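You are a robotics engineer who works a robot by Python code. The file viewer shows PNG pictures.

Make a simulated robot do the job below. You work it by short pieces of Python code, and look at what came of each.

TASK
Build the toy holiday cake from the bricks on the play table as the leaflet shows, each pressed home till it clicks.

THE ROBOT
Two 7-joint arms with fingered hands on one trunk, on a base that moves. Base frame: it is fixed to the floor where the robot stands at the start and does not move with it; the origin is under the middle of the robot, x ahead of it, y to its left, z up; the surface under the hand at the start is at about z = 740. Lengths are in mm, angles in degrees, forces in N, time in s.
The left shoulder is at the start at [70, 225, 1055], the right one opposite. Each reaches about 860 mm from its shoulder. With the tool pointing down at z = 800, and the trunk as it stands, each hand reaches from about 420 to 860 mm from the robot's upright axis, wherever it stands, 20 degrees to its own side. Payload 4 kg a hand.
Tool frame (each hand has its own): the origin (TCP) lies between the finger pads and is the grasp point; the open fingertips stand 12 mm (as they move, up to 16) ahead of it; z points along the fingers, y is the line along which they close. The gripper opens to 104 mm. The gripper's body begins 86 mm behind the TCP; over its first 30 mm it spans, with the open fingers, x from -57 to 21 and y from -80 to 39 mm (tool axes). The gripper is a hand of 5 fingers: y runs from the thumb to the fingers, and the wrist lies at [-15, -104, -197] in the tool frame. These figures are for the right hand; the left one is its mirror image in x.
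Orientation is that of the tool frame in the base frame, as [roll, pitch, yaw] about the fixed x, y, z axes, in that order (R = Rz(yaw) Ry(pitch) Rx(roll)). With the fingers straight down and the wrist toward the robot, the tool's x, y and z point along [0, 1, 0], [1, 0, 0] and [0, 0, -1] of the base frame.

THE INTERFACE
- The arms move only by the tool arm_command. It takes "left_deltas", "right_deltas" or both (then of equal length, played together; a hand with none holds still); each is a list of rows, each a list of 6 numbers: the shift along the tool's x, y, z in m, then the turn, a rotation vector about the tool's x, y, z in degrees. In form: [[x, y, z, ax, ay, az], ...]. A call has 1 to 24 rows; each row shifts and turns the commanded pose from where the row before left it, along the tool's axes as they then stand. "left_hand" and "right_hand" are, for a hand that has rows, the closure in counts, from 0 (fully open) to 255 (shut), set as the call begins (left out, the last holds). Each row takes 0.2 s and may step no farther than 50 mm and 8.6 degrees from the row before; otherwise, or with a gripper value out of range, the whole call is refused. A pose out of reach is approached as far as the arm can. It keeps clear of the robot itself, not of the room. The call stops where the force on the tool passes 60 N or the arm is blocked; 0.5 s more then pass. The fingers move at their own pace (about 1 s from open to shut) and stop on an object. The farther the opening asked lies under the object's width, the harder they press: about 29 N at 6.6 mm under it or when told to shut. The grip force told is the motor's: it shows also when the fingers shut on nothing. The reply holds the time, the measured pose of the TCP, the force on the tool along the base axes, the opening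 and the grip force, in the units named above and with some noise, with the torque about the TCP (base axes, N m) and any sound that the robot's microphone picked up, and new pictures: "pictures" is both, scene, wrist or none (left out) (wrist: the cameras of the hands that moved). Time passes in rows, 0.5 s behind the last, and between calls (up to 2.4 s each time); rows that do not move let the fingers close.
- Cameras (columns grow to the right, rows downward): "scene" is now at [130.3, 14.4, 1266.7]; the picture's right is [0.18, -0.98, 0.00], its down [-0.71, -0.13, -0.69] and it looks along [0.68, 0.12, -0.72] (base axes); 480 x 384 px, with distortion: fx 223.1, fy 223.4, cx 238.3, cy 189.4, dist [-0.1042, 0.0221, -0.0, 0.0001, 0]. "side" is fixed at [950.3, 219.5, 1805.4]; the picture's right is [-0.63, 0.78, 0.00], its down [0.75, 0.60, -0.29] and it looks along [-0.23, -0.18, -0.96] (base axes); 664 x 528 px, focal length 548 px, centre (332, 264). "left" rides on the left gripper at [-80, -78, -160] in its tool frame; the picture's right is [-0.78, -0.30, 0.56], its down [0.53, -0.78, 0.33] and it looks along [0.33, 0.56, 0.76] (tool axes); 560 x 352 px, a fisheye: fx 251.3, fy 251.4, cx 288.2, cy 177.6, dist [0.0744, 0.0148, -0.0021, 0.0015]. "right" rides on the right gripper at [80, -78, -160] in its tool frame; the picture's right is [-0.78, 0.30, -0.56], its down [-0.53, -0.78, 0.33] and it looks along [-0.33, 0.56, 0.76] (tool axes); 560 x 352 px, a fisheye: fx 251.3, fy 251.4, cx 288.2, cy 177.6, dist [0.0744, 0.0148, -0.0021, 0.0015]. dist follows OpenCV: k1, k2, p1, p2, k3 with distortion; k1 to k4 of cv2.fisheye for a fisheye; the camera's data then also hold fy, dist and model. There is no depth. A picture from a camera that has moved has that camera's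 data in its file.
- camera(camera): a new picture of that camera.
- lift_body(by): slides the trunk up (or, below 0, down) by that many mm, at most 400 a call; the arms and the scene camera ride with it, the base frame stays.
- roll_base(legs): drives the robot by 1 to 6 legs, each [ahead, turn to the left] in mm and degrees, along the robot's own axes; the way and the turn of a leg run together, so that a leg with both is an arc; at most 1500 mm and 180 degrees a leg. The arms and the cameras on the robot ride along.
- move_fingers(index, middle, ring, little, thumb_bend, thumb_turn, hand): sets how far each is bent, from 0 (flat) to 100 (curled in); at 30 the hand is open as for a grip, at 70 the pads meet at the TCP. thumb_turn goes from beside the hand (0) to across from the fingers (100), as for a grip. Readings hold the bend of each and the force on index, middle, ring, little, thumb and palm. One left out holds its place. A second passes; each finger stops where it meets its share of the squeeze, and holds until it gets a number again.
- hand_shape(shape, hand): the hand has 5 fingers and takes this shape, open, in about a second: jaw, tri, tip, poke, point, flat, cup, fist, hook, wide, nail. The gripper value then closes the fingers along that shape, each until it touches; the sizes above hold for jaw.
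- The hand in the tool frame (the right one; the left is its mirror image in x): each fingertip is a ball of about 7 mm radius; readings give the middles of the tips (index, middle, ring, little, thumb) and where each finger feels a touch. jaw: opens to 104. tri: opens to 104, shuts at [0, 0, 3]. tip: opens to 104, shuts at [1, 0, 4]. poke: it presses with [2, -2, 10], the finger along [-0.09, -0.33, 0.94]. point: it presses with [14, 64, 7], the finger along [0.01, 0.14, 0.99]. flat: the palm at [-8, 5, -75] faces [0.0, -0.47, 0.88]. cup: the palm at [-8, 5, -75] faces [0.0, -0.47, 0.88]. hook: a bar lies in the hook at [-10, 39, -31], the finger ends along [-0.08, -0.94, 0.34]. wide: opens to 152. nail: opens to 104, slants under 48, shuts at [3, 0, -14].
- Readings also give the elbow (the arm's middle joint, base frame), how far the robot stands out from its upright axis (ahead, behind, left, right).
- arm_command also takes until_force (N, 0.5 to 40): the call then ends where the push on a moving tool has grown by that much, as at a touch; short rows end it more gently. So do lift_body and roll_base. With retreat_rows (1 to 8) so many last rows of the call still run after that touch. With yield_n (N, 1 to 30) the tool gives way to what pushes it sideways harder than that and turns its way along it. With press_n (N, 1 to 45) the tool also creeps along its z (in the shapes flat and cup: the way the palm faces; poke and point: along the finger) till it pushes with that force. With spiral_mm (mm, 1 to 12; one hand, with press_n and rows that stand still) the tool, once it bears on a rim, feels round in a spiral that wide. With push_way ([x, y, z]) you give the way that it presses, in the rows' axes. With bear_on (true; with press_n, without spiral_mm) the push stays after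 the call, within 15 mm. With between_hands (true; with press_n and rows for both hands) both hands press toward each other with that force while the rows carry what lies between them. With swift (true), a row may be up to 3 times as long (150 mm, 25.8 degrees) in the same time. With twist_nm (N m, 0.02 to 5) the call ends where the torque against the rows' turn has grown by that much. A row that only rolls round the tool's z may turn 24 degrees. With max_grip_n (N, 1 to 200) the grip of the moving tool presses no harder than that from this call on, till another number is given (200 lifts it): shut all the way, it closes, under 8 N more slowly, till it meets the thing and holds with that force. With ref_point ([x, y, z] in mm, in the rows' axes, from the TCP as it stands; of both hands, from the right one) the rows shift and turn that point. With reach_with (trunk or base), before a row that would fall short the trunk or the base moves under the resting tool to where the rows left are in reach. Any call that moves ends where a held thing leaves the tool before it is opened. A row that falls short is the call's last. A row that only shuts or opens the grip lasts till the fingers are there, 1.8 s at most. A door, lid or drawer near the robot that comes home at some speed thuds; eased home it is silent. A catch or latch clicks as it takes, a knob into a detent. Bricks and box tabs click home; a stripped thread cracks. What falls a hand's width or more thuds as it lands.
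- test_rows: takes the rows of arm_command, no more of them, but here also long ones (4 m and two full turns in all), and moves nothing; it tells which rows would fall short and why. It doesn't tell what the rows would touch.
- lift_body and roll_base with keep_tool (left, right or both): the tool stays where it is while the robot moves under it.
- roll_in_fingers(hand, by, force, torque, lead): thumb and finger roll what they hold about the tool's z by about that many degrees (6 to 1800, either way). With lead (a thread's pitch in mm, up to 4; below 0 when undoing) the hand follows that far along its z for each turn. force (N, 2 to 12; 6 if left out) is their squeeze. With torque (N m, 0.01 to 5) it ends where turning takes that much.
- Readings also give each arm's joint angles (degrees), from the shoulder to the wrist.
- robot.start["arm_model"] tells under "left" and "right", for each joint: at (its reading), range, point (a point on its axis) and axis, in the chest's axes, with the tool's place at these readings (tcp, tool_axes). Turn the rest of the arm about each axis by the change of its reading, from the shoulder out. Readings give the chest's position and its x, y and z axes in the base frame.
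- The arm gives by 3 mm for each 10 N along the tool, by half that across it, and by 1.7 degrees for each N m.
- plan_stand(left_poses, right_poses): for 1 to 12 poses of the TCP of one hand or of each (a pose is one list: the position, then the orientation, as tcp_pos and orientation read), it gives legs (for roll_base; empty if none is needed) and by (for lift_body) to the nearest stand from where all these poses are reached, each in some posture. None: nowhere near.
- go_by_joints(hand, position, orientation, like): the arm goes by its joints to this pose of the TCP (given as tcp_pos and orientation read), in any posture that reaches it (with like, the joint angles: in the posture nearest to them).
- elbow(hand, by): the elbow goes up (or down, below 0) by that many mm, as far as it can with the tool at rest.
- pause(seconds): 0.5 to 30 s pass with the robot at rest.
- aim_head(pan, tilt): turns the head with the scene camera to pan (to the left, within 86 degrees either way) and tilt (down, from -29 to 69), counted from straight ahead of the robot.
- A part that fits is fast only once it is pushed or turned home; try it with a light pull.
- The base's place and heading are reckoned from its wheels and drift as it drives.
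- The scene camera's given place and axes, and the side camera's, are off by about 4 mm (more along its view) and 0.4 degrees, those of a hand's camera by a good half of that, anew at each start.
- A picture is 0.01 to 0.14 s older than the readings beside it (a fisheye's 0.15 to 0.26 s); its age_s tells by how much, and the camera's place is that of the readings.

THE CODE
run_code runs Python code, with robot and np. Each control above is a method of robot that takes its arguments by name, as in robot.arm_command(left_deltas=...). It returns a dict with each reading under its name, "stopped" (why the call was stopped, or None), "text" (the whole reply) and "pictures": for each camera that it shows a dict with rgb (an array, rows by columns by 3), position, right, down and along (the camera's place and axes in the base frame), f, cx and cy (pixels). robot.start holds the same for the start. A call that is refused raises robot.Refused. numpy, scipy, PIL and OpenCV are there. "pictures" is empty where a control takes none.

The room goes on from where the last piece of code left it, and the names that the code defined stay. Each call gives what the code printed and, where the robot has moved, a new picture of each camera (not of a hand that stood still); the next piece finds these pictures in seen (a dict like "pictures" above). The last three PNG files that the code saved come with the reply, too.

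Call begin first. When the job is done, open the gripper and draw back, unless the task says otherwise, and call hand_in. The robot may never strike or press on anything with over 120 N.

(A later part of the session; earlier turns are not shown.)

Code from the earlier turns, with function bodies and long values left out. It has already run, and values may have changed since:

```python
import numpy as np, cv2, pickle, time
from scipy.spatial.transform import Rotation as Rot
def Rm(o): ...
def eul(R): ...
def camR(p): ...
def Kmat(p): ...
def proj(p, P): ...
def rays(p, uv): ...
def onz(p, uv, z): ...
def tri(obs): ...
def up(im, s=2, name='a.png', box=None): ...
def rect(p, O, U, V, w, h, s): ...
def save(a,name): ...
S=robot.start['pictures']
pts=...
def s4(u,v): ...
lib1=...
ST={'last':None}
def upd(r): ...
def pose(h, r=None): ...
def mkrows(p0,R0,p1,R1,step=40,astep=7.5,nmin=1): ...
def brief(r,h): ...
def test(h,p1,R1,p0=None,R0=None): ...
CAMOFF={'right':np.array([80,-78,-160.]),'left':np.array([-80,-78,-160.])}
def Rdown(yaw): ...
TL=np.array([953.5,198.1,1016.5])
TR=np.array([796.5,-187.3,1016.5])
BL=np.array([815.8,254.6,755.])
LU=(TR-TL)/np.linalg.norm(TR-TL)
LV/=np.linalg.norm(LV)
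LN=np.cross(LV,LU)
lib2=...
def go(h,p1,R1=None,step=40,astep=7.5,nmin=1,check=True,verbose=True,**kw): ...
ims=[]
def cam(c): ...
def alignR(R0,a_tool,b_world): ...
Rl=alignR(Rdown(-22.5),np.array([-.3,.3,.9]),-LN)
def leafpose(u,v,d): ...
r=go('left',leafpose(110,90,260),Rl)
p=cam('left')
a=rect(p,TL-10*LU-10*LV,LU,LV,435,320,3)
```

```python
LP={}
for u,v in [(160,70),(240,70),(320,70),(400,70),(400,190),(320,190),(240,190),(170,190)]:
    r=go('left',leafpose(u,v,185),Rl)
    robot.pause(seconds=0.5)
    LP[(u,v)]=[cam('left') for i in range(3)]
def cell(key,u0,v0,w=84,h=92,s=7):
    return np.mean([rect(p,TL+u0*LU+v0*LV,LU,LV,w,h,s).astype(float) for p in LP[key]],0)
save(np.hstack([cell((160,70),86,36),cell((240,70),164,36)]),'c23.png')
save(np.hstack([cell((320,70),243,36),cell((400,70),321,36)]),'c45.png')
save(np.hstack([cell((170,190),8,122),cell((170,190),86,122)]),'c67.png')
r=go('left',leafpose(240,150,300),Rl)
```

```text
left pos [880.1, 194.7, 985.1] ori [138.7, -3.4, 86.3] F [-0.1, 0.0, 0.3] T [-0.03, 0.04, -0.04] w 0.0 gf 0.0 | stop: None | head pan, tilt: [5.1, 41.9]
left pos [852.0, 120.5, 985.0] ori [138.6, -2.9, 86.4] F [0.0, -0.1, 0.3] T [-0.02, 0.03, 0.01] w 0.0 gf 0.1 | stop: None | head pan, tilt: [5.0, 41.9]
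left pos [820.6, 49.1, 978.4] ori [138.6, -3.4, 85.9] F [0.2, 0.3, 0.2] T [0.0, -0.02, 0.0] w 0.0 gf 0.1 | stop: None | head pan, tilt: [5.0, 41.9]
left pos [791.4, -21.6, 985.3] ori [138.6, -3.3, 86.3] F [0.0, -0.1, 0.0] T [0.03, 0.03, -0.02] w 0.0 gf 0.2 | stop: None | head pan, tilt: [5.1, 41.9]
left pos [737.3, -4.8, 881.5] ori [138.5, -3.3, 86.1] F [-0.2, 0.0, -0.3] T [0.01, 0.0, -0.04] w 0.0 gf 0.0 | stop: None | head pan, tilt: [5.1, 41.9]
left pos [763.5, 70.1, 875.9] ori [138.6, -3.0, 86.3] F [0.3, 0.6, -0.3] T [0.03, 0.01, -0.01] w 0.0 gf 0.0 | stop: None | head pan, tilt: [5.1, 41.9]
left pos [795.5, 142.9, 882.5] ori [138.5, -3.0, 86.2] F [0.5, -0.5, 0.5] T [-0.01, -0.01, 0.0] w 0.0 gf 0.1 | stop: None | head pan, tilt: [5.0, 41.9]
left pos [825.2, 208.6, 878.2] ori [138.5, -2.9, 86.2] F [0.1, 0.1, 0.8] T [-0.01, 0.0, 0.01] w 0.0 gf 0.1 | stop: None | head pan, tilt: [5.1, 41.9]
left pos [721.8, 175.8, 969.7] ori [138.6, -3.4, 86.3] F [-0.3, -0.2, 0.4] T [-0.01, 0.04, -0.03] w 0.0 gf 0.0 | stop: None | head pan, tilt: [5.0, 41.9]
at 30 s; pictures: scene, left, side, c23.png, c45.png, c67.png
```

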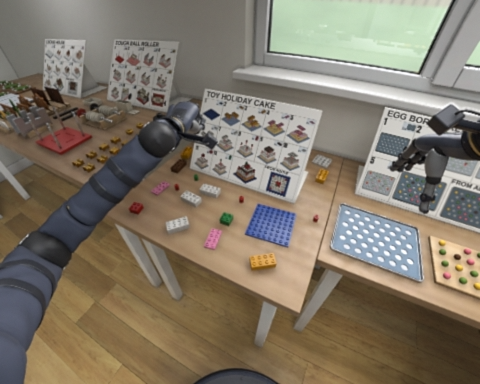

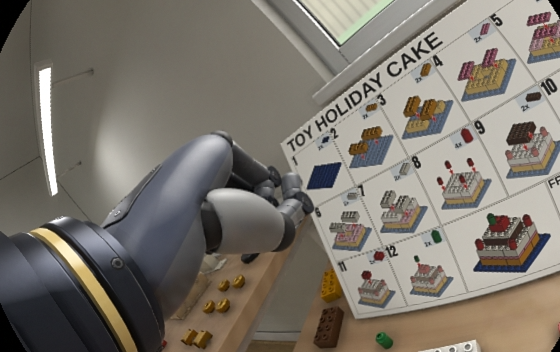

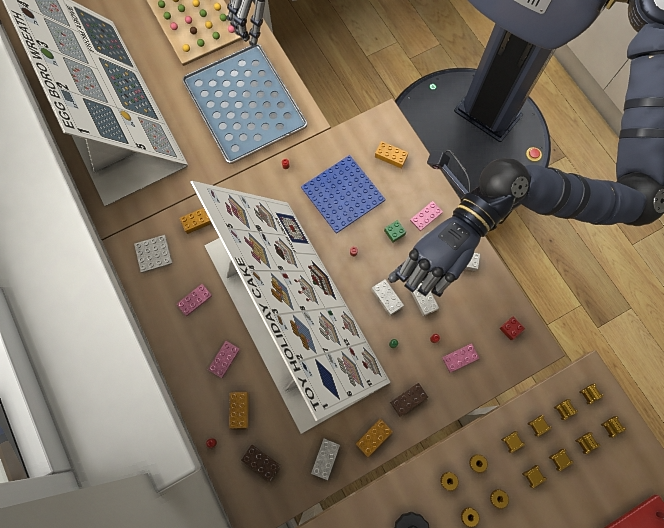

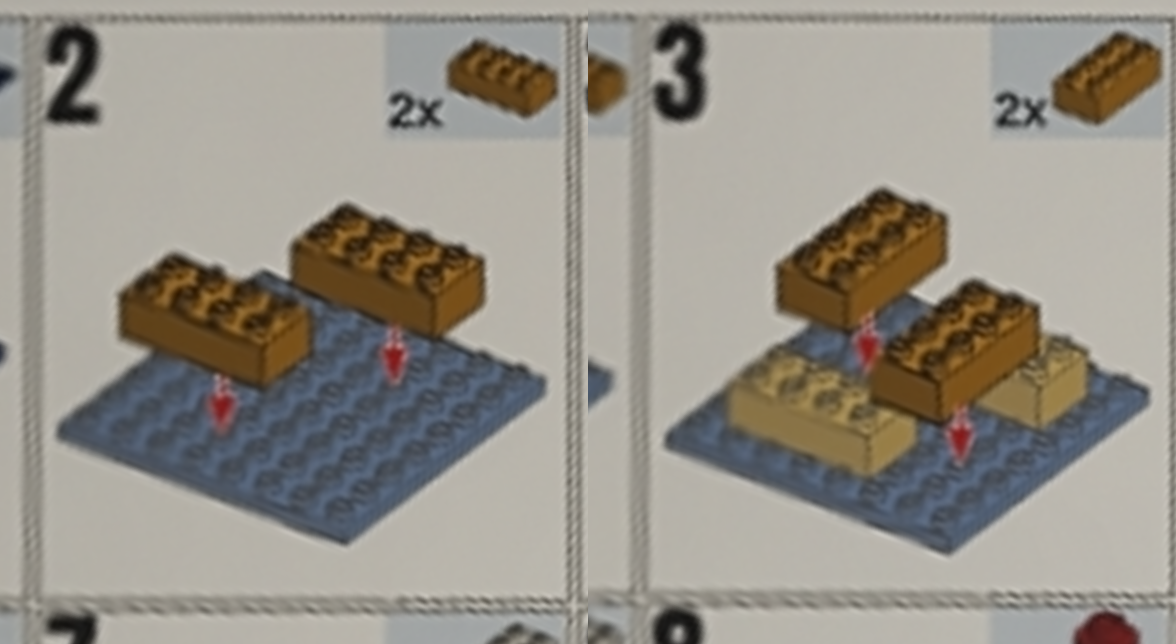

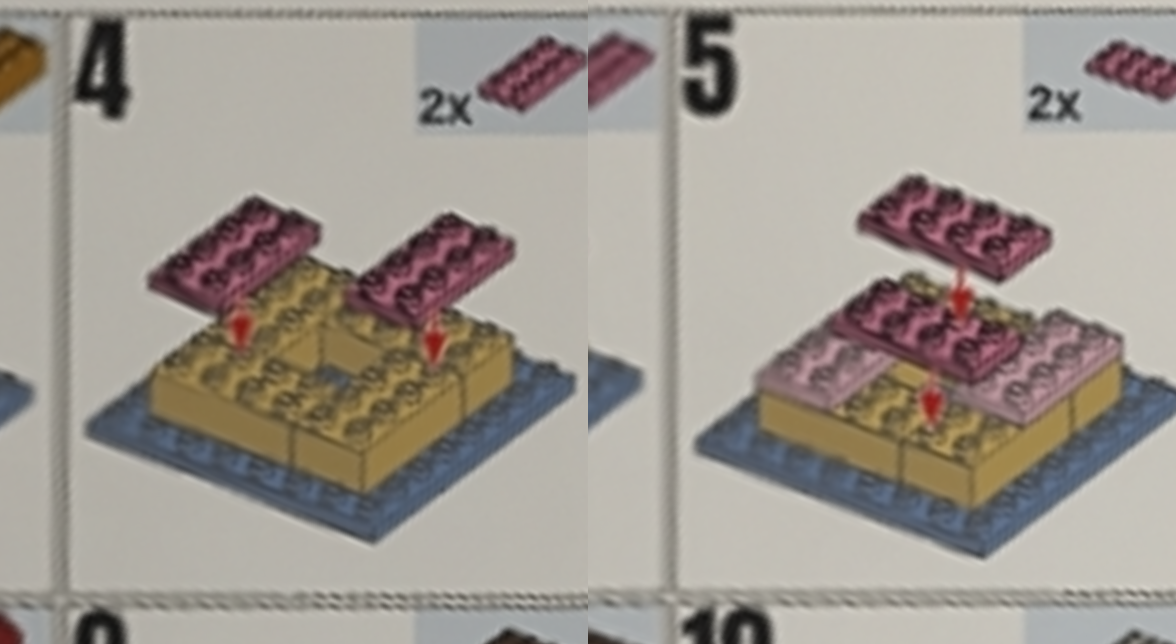

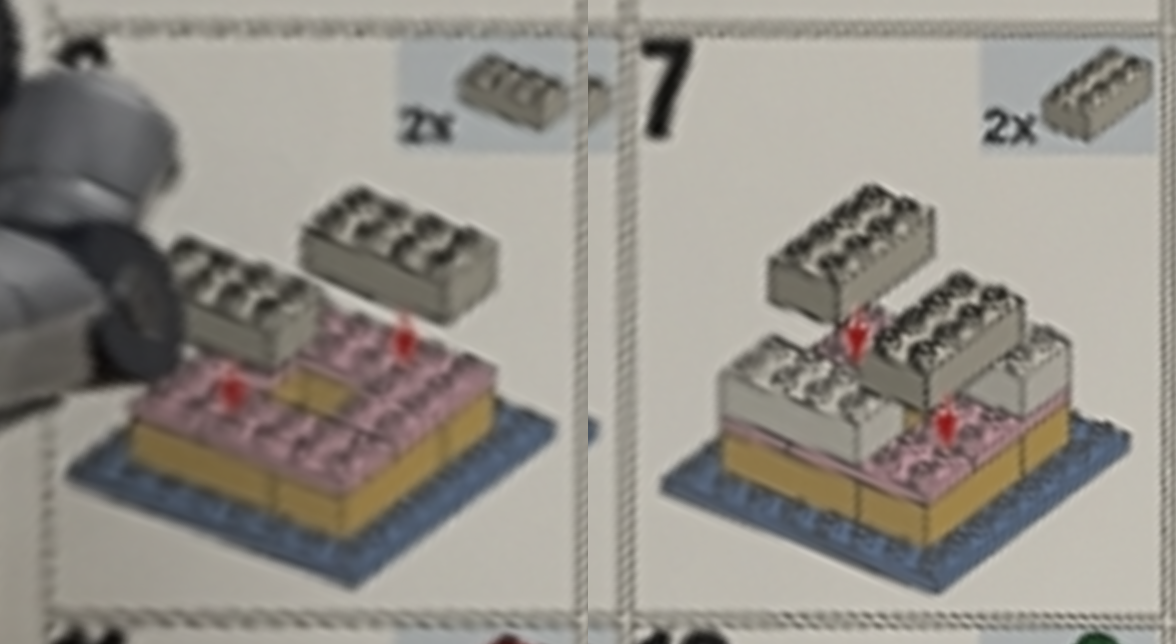

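```python
save(np.hstack([cell((240,190),164,122),cell((320,190),243,122)]),'c89.png')
save(np.hstack([cell((400,190),321,122,w=90),cell((170,190),86,208)]),'c1012.png')
save(np.hstack([cell((320,190),166,208,w=122,s=6),cell((400,190),286,208,w=122,s=6)]),'cfin.png')
```

```text
at 30 s; pictures: c89.png, c1012.png, cfin.png
```

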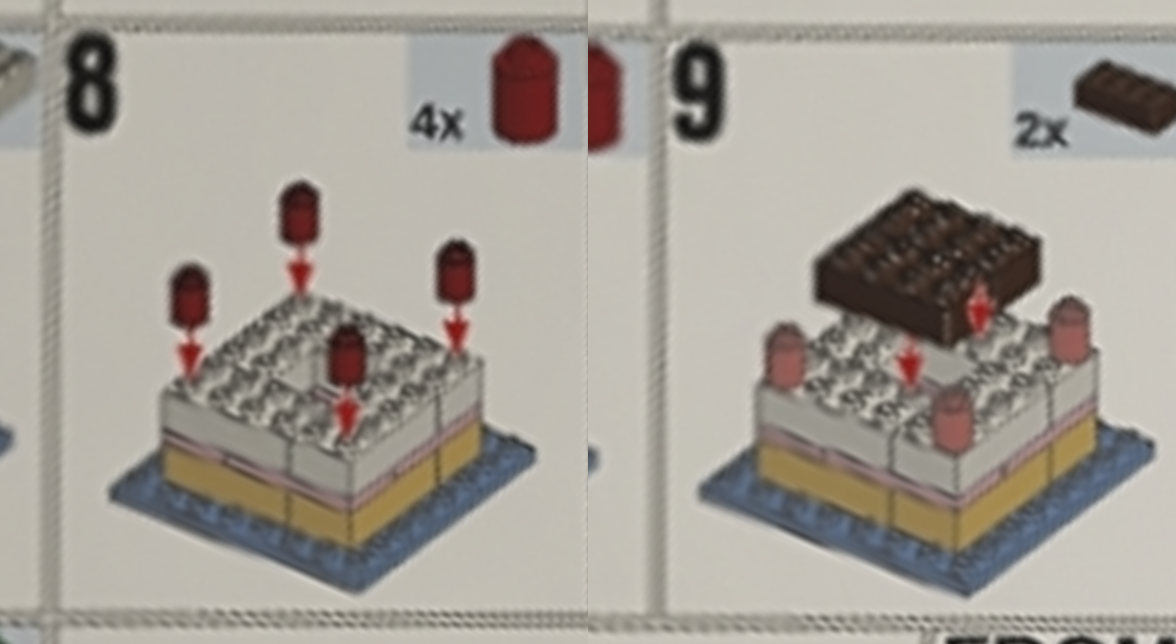

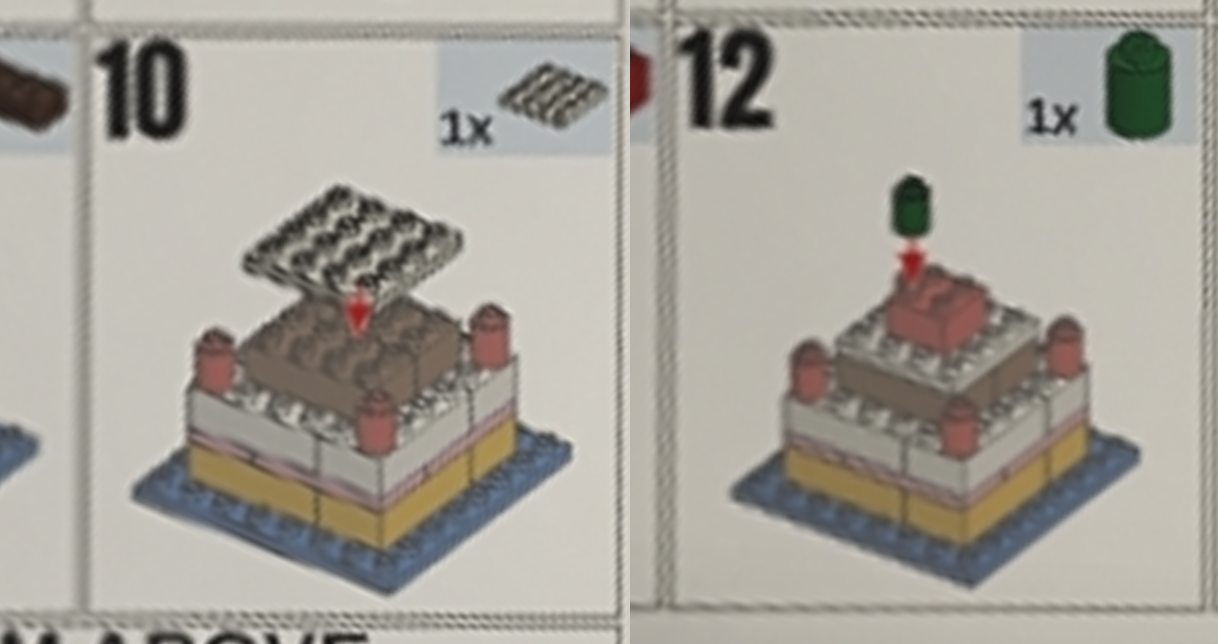

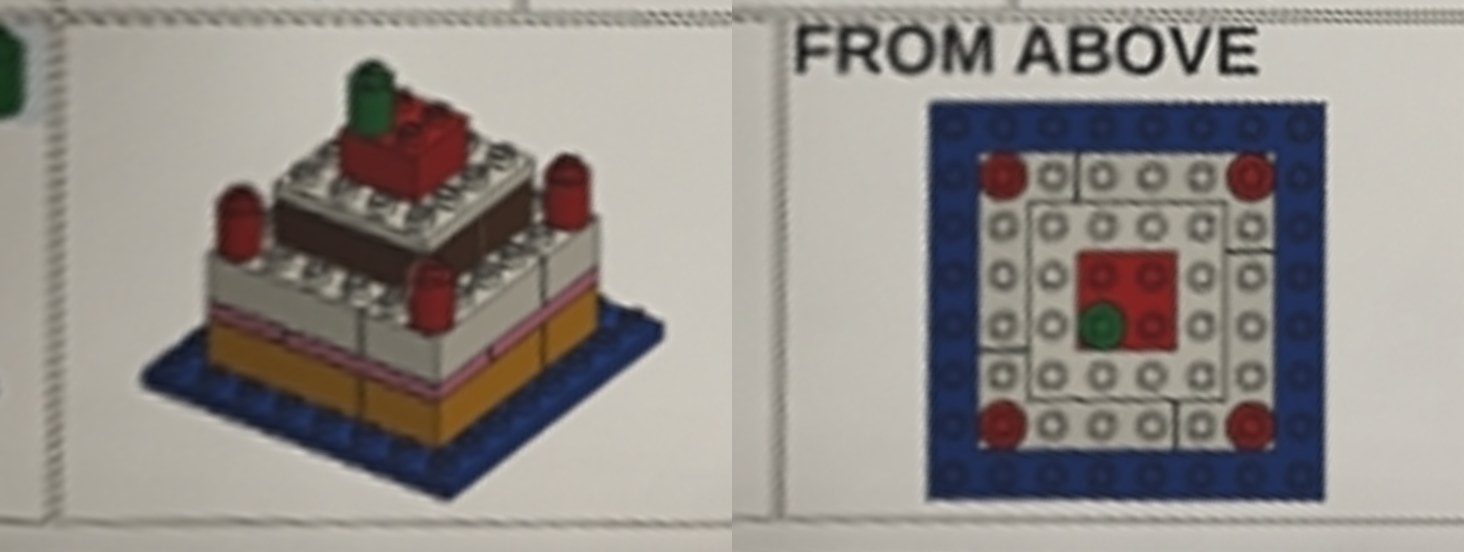

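```python
print(leafpose(240,150,300))
for i in range(3):
    r=upd(robot.pause(seconds=0.5)); brief(r,'left')
tg=np.array([620,200,1000.])
r=go('left',tg,Rdown(-22.5))
for i in range(3):
    r=upd(robot.pause(seconds=0.5)); brief(r,'left')
r=go('left',tg,Rdown(-22.5))
for i in range(2):
    r=upd(robot.pause(seconds=0.5)); brief(r,'left')
for d in [[0.01,0,0],[0,0.01,0],[0,0,0.01],[-0.01,0,0],[0,-0.01,0],[0,0,-0.01]]:
    p0,R0=pose('left')
    r=upd(robot.arm_command(left_deltas=[d+[0,0,0]])); p1,_=pose('left'); 
    r=upd(robot.pause(seconds=0.5)); p2,_=pose('left'); print(R0.T@(p1-p0),R0.T@(p2-p0))
print(r['text'])
```

```text
[722.26 174.92 970.73]
left pos [722.2, 175.9, 970.2] ori [138.6, -3.4, 86.2] F [0.3, 1.2, -0.2] T [0.02, 0.0, 0.0] w 0.0 gf 0.0 | stop: None | head pan, tilt: [5.0, 41.9]
left pos [722.7, 175.6, 969.1] ori [138.5, -3.5, 86.4] F [-0.1, -0.5, -0.2] T [0.01, -0.03, 0.0] w 0.0 gf 0.1 | stop: None | head pan, tilt: [5.1, 41.9]
left pos [722.7, 175.6, 969.1] ori [138.5, -3.5, 86.4] F [-0.1, -0.4, -0.2] T [0.01, 0.01, -0.02] w 0.0 gf 0.1 | stop: None | head pan, tilt: [5.1, 41.9]
left pos [619.0, 198.4, 1001.6] ori [-179.8, 0.0, 67.6] F [-0.3, -0.1, -0.2] T [0.01, 0.0, 0.0] w 0.0 gf 0.0 | stop: None | head pan, tilt: [5.0, 41.9]
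left pos [619.3, 198.4, 1001.4] ori [-179.8, -0.1, 67.6] F [0.4, -0.2, 0.3] T [0.04, -0.02, 0.02] w 0.0 gf 0.0 | stop: None | head pan, tilt: [5.0, 41.9]
left pos [619.4, 198.4, 1001.4] ori [-179.8, -0.1, 67.6] F [-0.3, -1.4, -0.2] T [0.0, 0.02, -0.02] w 0.0 gf 0.1 | stop: None | head pan, tilt: [5.1, 41.9]
left pos [619.4, 198.4, 1001.4] ori [-179.8, -0.1, 67.6] F [0.1, -0.6, -0.3] T [-0.02, 0.02, 0.0] w 0.0 gf 0.0 | stop: None | head pan, tilt: [5.1, 41.9]
left pos [620.8, 201.0, 999.8] ori [-179.8, -0.1, 67.7] F [-0.3, -0.7, 0.2] T [0.0, 0.04, -0.02] w 0.0 gf 0.1 | stop: None | head pan, tilt: [5.1, 41.9]
left pos [620.7, 200.9, 999.7] ori [-179.8, -0.1, 67.6] F [0.0, 0.4, 0.0] T [0.0, -0.01, 0.0] w 0.0 gf 0.1 | stop: None | head pan, tilt: [5.1, 41.9]
left pos [620.7, 200.9, 999.7] ori [-179.8, -0.1, 67.6] F [0.2, -0.3, 0.1] T [0.0, -0.03, 0.0] w 0.0 gf 0.2 | stop: None | head pan, tilt: [5.1, 41.9]
[ 9.19 -1.84  1.52] [ 8.84 -1.91  1.52]
[-0.28 11.9  -1.54] [-0.13 11.73 -1.74]
[ 1.33 -0.09 11.1 ] [ 1.24 -0.05 11.  ]
[-10.87  -0.41  -0.42] [-10.59  -0.52  -0.52]
[ 0.3  -9.75  1.23] [ 0.09 -9.23  1.43]
[  1.09  -0.59 -11.4 ] [  1.18  -0.63 -11.5 ]
clock: 42.8
left_tcp_pos: [620.4, 201.7, 999.5]
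left_orientation: [-179.8, -0.1, 67.6]
left_wrist_force: [0.0, 0.0, 0.4]
left_mean force: [0.19, -0.28, -0.02]
left_ft_torque: [-0.03, -0.04, 0.02]
left_grip_width: 0.0
left_grip_force: 0.1
left_shape: fist
left_bend: [100.0, 100.0, 100.0, 100.0, 85.0, 85.0]
left_finger forces: [0.1, 0.0, 0.0, 0.0, 0.0, 0.1]
left_fingertips: [[-6.2, -6.4, -56.8], [9.1, -6.9, -56.2], [25.2, -9.0, -63.3], [36.9, -9.5, -66.5], [-19.7, 18.1, -18.9]]
left_joint angles: [76.5, 36.1, -41.8, 89.9, 62.9, -94.3, 16.5]
left_elbow: [340.9, 407.1, 1006.2]
right_tcp_pos: [474.6, -301.3, 999.7]
right_orientation: [-180.0, 0.0, 90.0]
right_wrist_force: [0.4, 1.4, 0.5]
right_mean force: [0.05, 0.26, 0.42]
right_ft_torque: [0.01, 0.02, -0.03]
right_grip_width: 103.8
right_grip_force: 0.2
right_shape: jaw
right_bend: [30.0, 30.0, 30.0, 30.0, 30.0, 97.0]
right_finger forces: [0.0, 0.1, 0.1, 0.0, 0.0, 0.1]
right_fingertips: [[6.0, 58.5, 3.2], [-10.6, 59.2, 3.1], [-28.0, 58.5, -0.1], [-42.5, 56.6, -18.8], [-0.4, -59.1, 1.8]]
right_joint angles: [87.7, 71.2, -58.3, 122.2, -103.2, 91.1, -132.6]
right_elbow: [190.3, -530.6, 1059.0]
trunk travel left (down, up): [-550.0, 390.0]
robot x, y, heading: [-2.1, -0.2, -0.4]
stands out: [669.0, 270.0, 490.0, 606.0]
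chest position: [-0.7, -0.0, 1055.0]
chest axes: [[1.0, 0.0, -0.0002], [0.0, 1.0, 0.0001], [0.0002, -0.0001, 1.0]]
head pan, tilt: [5.0, 41.9]
at 43 s; pictures: scene, left, side
```

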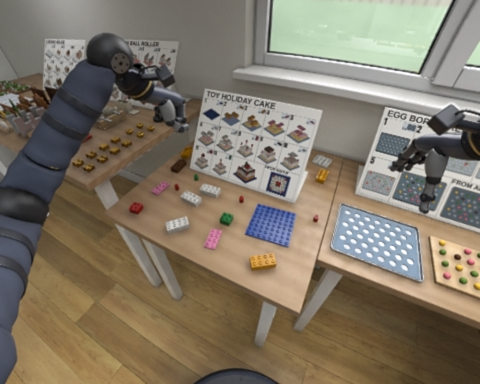

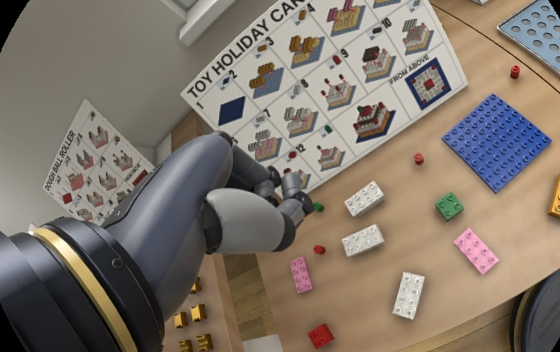

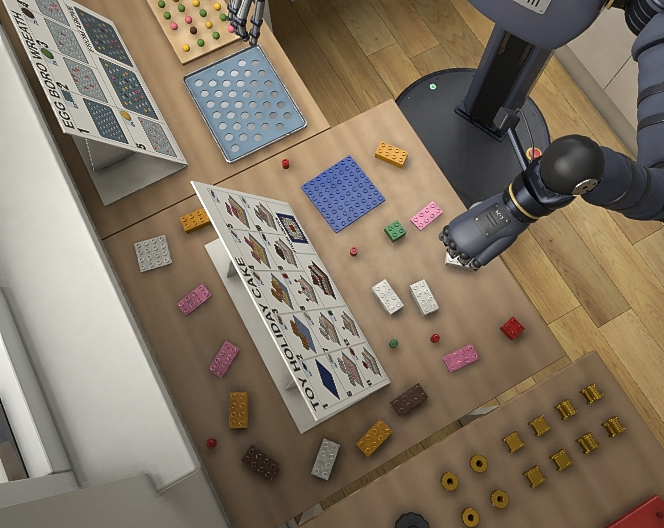

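```python
sc=seen['scene']; side=seen['side']
up(sc['rgb'],4,'a.png',(60,30,360,220))
up(side['rgb'],3,'b.png',(0,180,400,528))
up(seen['left']['rgb'],3,'c.png',(60,0,360,352))
```

```text
at 43 s; pictures: a.png, b.png, c.png
```

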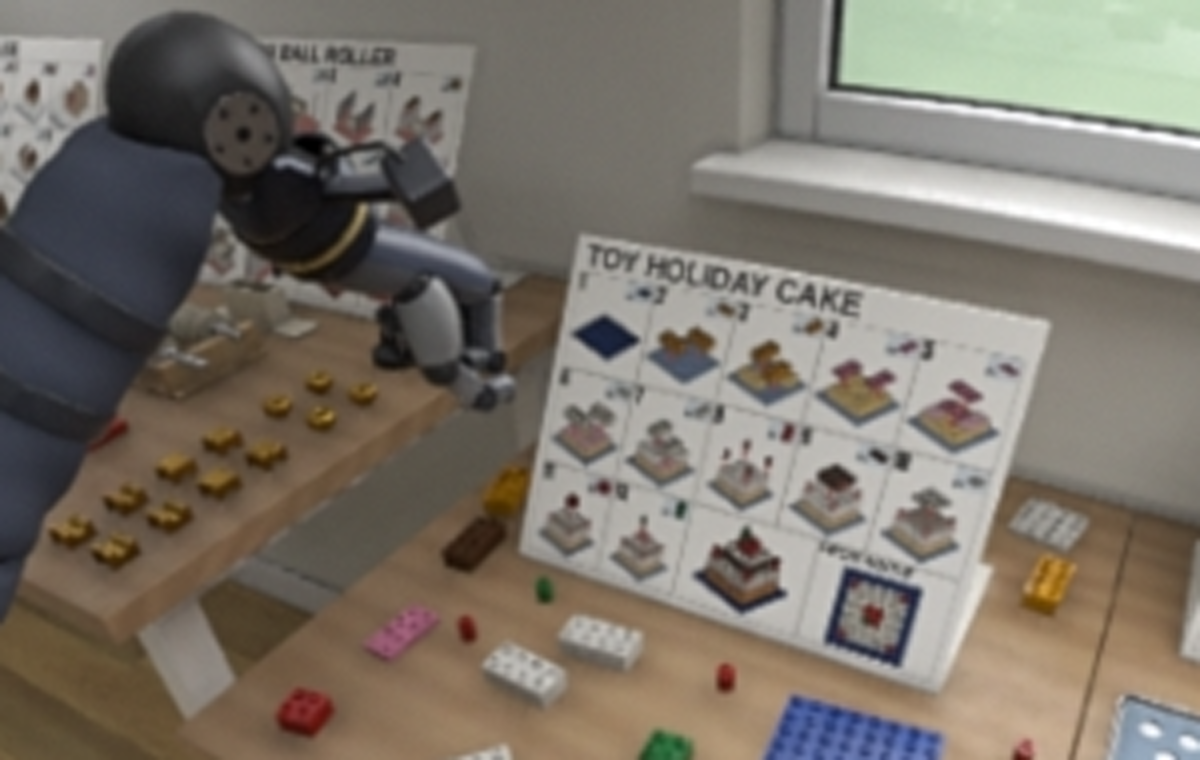

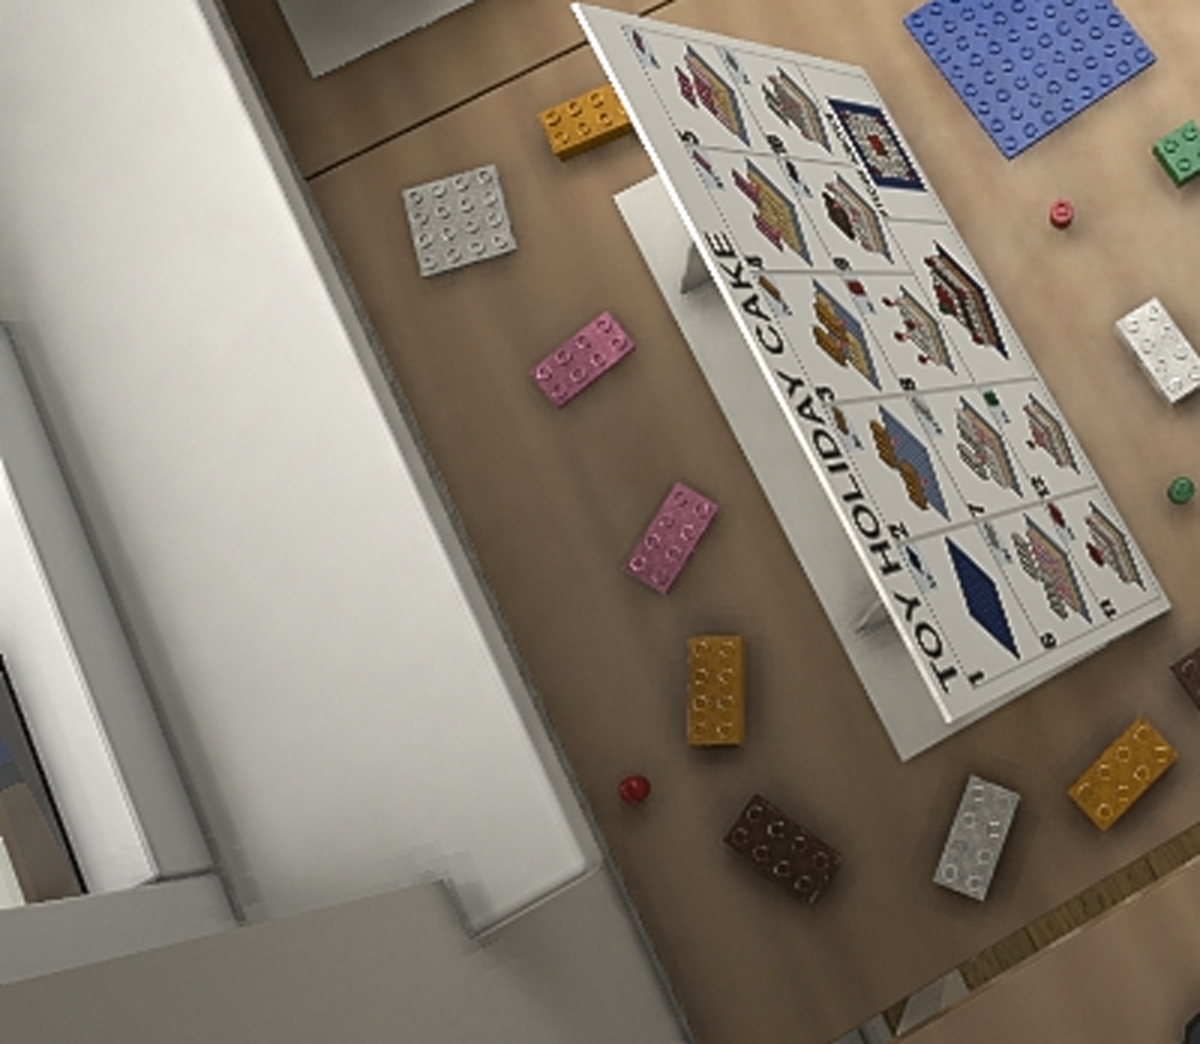

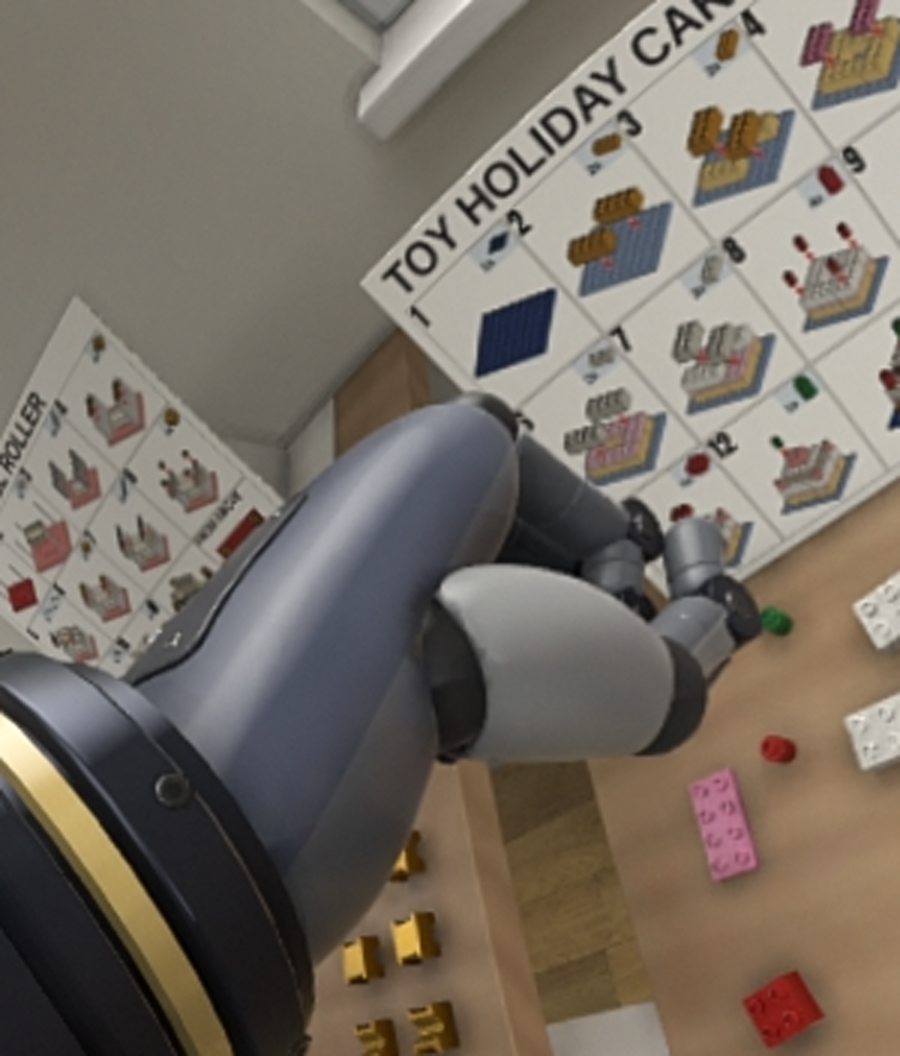

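```python
T0=np.array([319.,-114.5,0]); TA=np.radians(-22.56); Td=np.array([np.cos(TA),np.sin(TA),0]); Tl=np.array([-np.sin(TA),np.cos(TA),0])
def toT(P): P=np.array(P,float)-T0; return np.array([P@Td,P@Tl,P[2]])
def frT(d,l,z): return T0+d*Td+l*Tl+np.array([0,0,z])
a4=lambda u,v:(60+u/4-.375,30+v/4-.375); b3=lambda u,v:(u/3-.33,180+v/3-.33); c3=lambda u,v:(60+u/3-.33,v/3-.33)
L=seen['left']
for n,o in [('sill front top',[(sc,a4(693,168)),(side,b3(588,866)),(L,c3(358,118))]),('sill wall',[(sc,a4(740,151)),(side,b3(441,880))]),('ltable corner',[(sc,a4(103,620)),(side,(595,351.5))]),('leafTL',[(sc,a4(581,235)),(side,b3(950,722)),(L,c3(362,284))]),('leafTR',[(sc,a4(1051,322)),(side,b3(573,3))])]:
    X,e=tri(o); print(n,X,toT(X),e)
print('table back', toT(onz(side,b3(690,1040),750)[0]), toT(onz(side,b3(307,180),750)[0]))
for k,v in pts.items():
    z=757 if k[:2] in('pk','wp','pl') else (750 if k[:2] in ('tc','lf') else 770)
    print(k, toT(onz(side,np.array(v)/2,z)[0]))
print('robot',toT([0,0,0]))
```

```text
sill front top [1100.28  110.5  1035.19] [ 635.17  507.52 1035.19] [array([1.1, 1.4]), array([ 0.6, -0.2]), array([-3.2, -0.1])]
sill wall [1141.97   68.29 1049.  ] [ 689.86  484.53 1049.  ] [array([ 0.4, -0.1]), array([1.1, 0.8])]
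ltable corner [566.88 492.26 866.15] [ -3.87 655.43 866.15] [array([1.4, 0. ]), array([2.3, 0.1])]
leafTL [ 953.05  195.9  1010.99] [ 466.44  529.9  1010.99] [array([1.6, 1.7]), array([ 1.2, -0.1]), array([-4.4,  0.1])]
leafTR [ 797.35 -188.6  1015.06] [ 470.17  115.09 1015.06] [array([ 0.4, -0.2]), array([0.7, 0.7])]
table back [690.52 607.29 750.  ] [689.     0.75 750.  ]
plate_a [154.33  79.36 757.  ]
plate_b [139.09 203.   757.  ]
plate_c [262.25 218.62 757.  ]
or1 [ 79.83 123.87 770.  ]
or2 [504.25  62.74 770.  ]
wplate [608.01  80.01 757.  ]
pk1 [574.52 207.33 757.  ]
pk2 [573.37 339.75 757.  ]
or3 [588.28 438.72 770.  ]
red1 [656.23 465.96 770.  ]
br1 [593.61 539.57 770.  ]
w4 [488.55 588.25 770.  ]
or4 [394.54 599.84 770.  ]
br2 [305.36 571.73 770.  ]
pk3 [177.36 553.5  757.  ]
red2x2 [ 64.89 551.98 770.  ]
red2 [203.8  498.04 770.  ]
green1 [277.68 468.57 770.  ]
w1 [242.63 386.06 770.  ]
w2 [180.54 419.91 770.  ]
w3 [ 72.33 388.69 770.  ]
pk4 [ 83.11 274.03 757.  ]
g2x2 [160.22 274.79 770.  ]
red3 [254.65 272.7  770.  ]
red4 [286.69  34.91 770.  ]
tc1 [  1.17   0.46 750.  ]
tc2 [  1.21 644.2  750.  ]
tc3 [688.37   1.9  750.  ]
tc4 [692.95 603.53 750.  ]
lf1 [318.38 528.99 750.  ]
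lf2 [506.92 528.91 750.  ]
lf3 [509.48 111.68 750.  ]
lf4 [318.3  113.38 750.  ]
robot [-338.52  -16.65    0.  ]
at 43 s; pictures: none, as the robot has not moved
```

```python
r=go('left',[480,330,1050],Rdown(0))
r=upd(robot.hand_shape(shape='tip',hand='left'))
r=upd(robot.aim_head(pan=10,tilt=55)); sc2=r['pictures']['scene']
up(sc2['rgb'],3,'a.png',(40,60,440,384))
r=upd(robot.aim_head(pan=-15,tilt=30)); sc3=r['pictures']['scene']
up(sc3['rgb'],3,'b.png',(60,60,480,330))
up(side['rgb'],4,'c.png',(0,0,320,260))
print(r['text'])
```

```text
left pos [478.9, 329.4, 1047.6] ori [179.6, 0.5, 89.9] F [0.6, 0.2, 0.1] T [0.01, 0.02, 0.0] w 0.0 gf 0.0 | stop: None | head pan, tilt: [5.1, 41.9]
clock: 47.6
left_tcp_pos: [479.4, 329.2, 1047.3]
left_orientation: [179.8, 0.3, 89.8]
left_wrist_force: [-0.2, 0.9, -0.6]
left_ft_torque: [0.02, -0.01, -0.02]
left_grip_width: 101.7
left_grip_force: 0.0
left_shape: tip
left_bend: [31.0, 93.0, 95.0, 96.0, 33.0, 97.0]
left_finger forces: [0.0, 0.1, 0.0, 0.0, 0.0, 0.0]
left_fingertips: [[-1.2, 57.2, 2.9], [9.3, -3.8, -47.4], [25.2, -7.8, -55.6], [35.4, -7.2, -61.7], [-0.6, -59.7, 2.6]]
left_joint angles: [77.6, 64.8, -35.6, 114.8, 75.8, -104.2, 38.8]
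left_elbow: [219.0, 517.8, 1039.4]
right_tcp_pos: [474.6, -301.2, 999.7]
right_orientation: [-180.0, 0.0, 90.0]
right_wrist_force: [0.2, -0.8, 0.2]
right_ft_torque: [0.03, -0.02, 0.0]
right_grip_width: 103.8
right_grip_force: 0.1
right_shape: jaw
right_bend: [30.0, 30.0, 30.0, 30.0, 30.0, 97.0]
right_finger forces: [0.0, 0.1, 0.1, 0.0, 0.0, 0.0]
right_fingertips: [[6.0, 58.5, 3.2], [-10.6, 59.2, 3.1], [-28.0, 58.5, -0.1], [-42.5, 56.6, -18.8], [-0.4, -59.1, 1.8]]
right_joint angles: [87.8, 71.1, -58.2, 122.0, -103.1, 91.4, -132.6]
right_elbow: [192.2, -533.9, 1058.6]
trunk travel left (down, up): [-550.0, 390.0]
robot x, y, heading: [-2.1, -0.2, -0.4]
stands out: [551.0, 270.0, 598.0, 606.0]
chest position: [0.5, -0.1, 1054.6]
chest axes: [[1.0, 0.0, -0.0001], [0.0, 1.0, 0.0], [0.0001, 0.0, 1.0]]
head pan, tilt: [-15.1, 29.9]
at 48 s; pictures: scene, left, side, a.png, b.png, c.png
```

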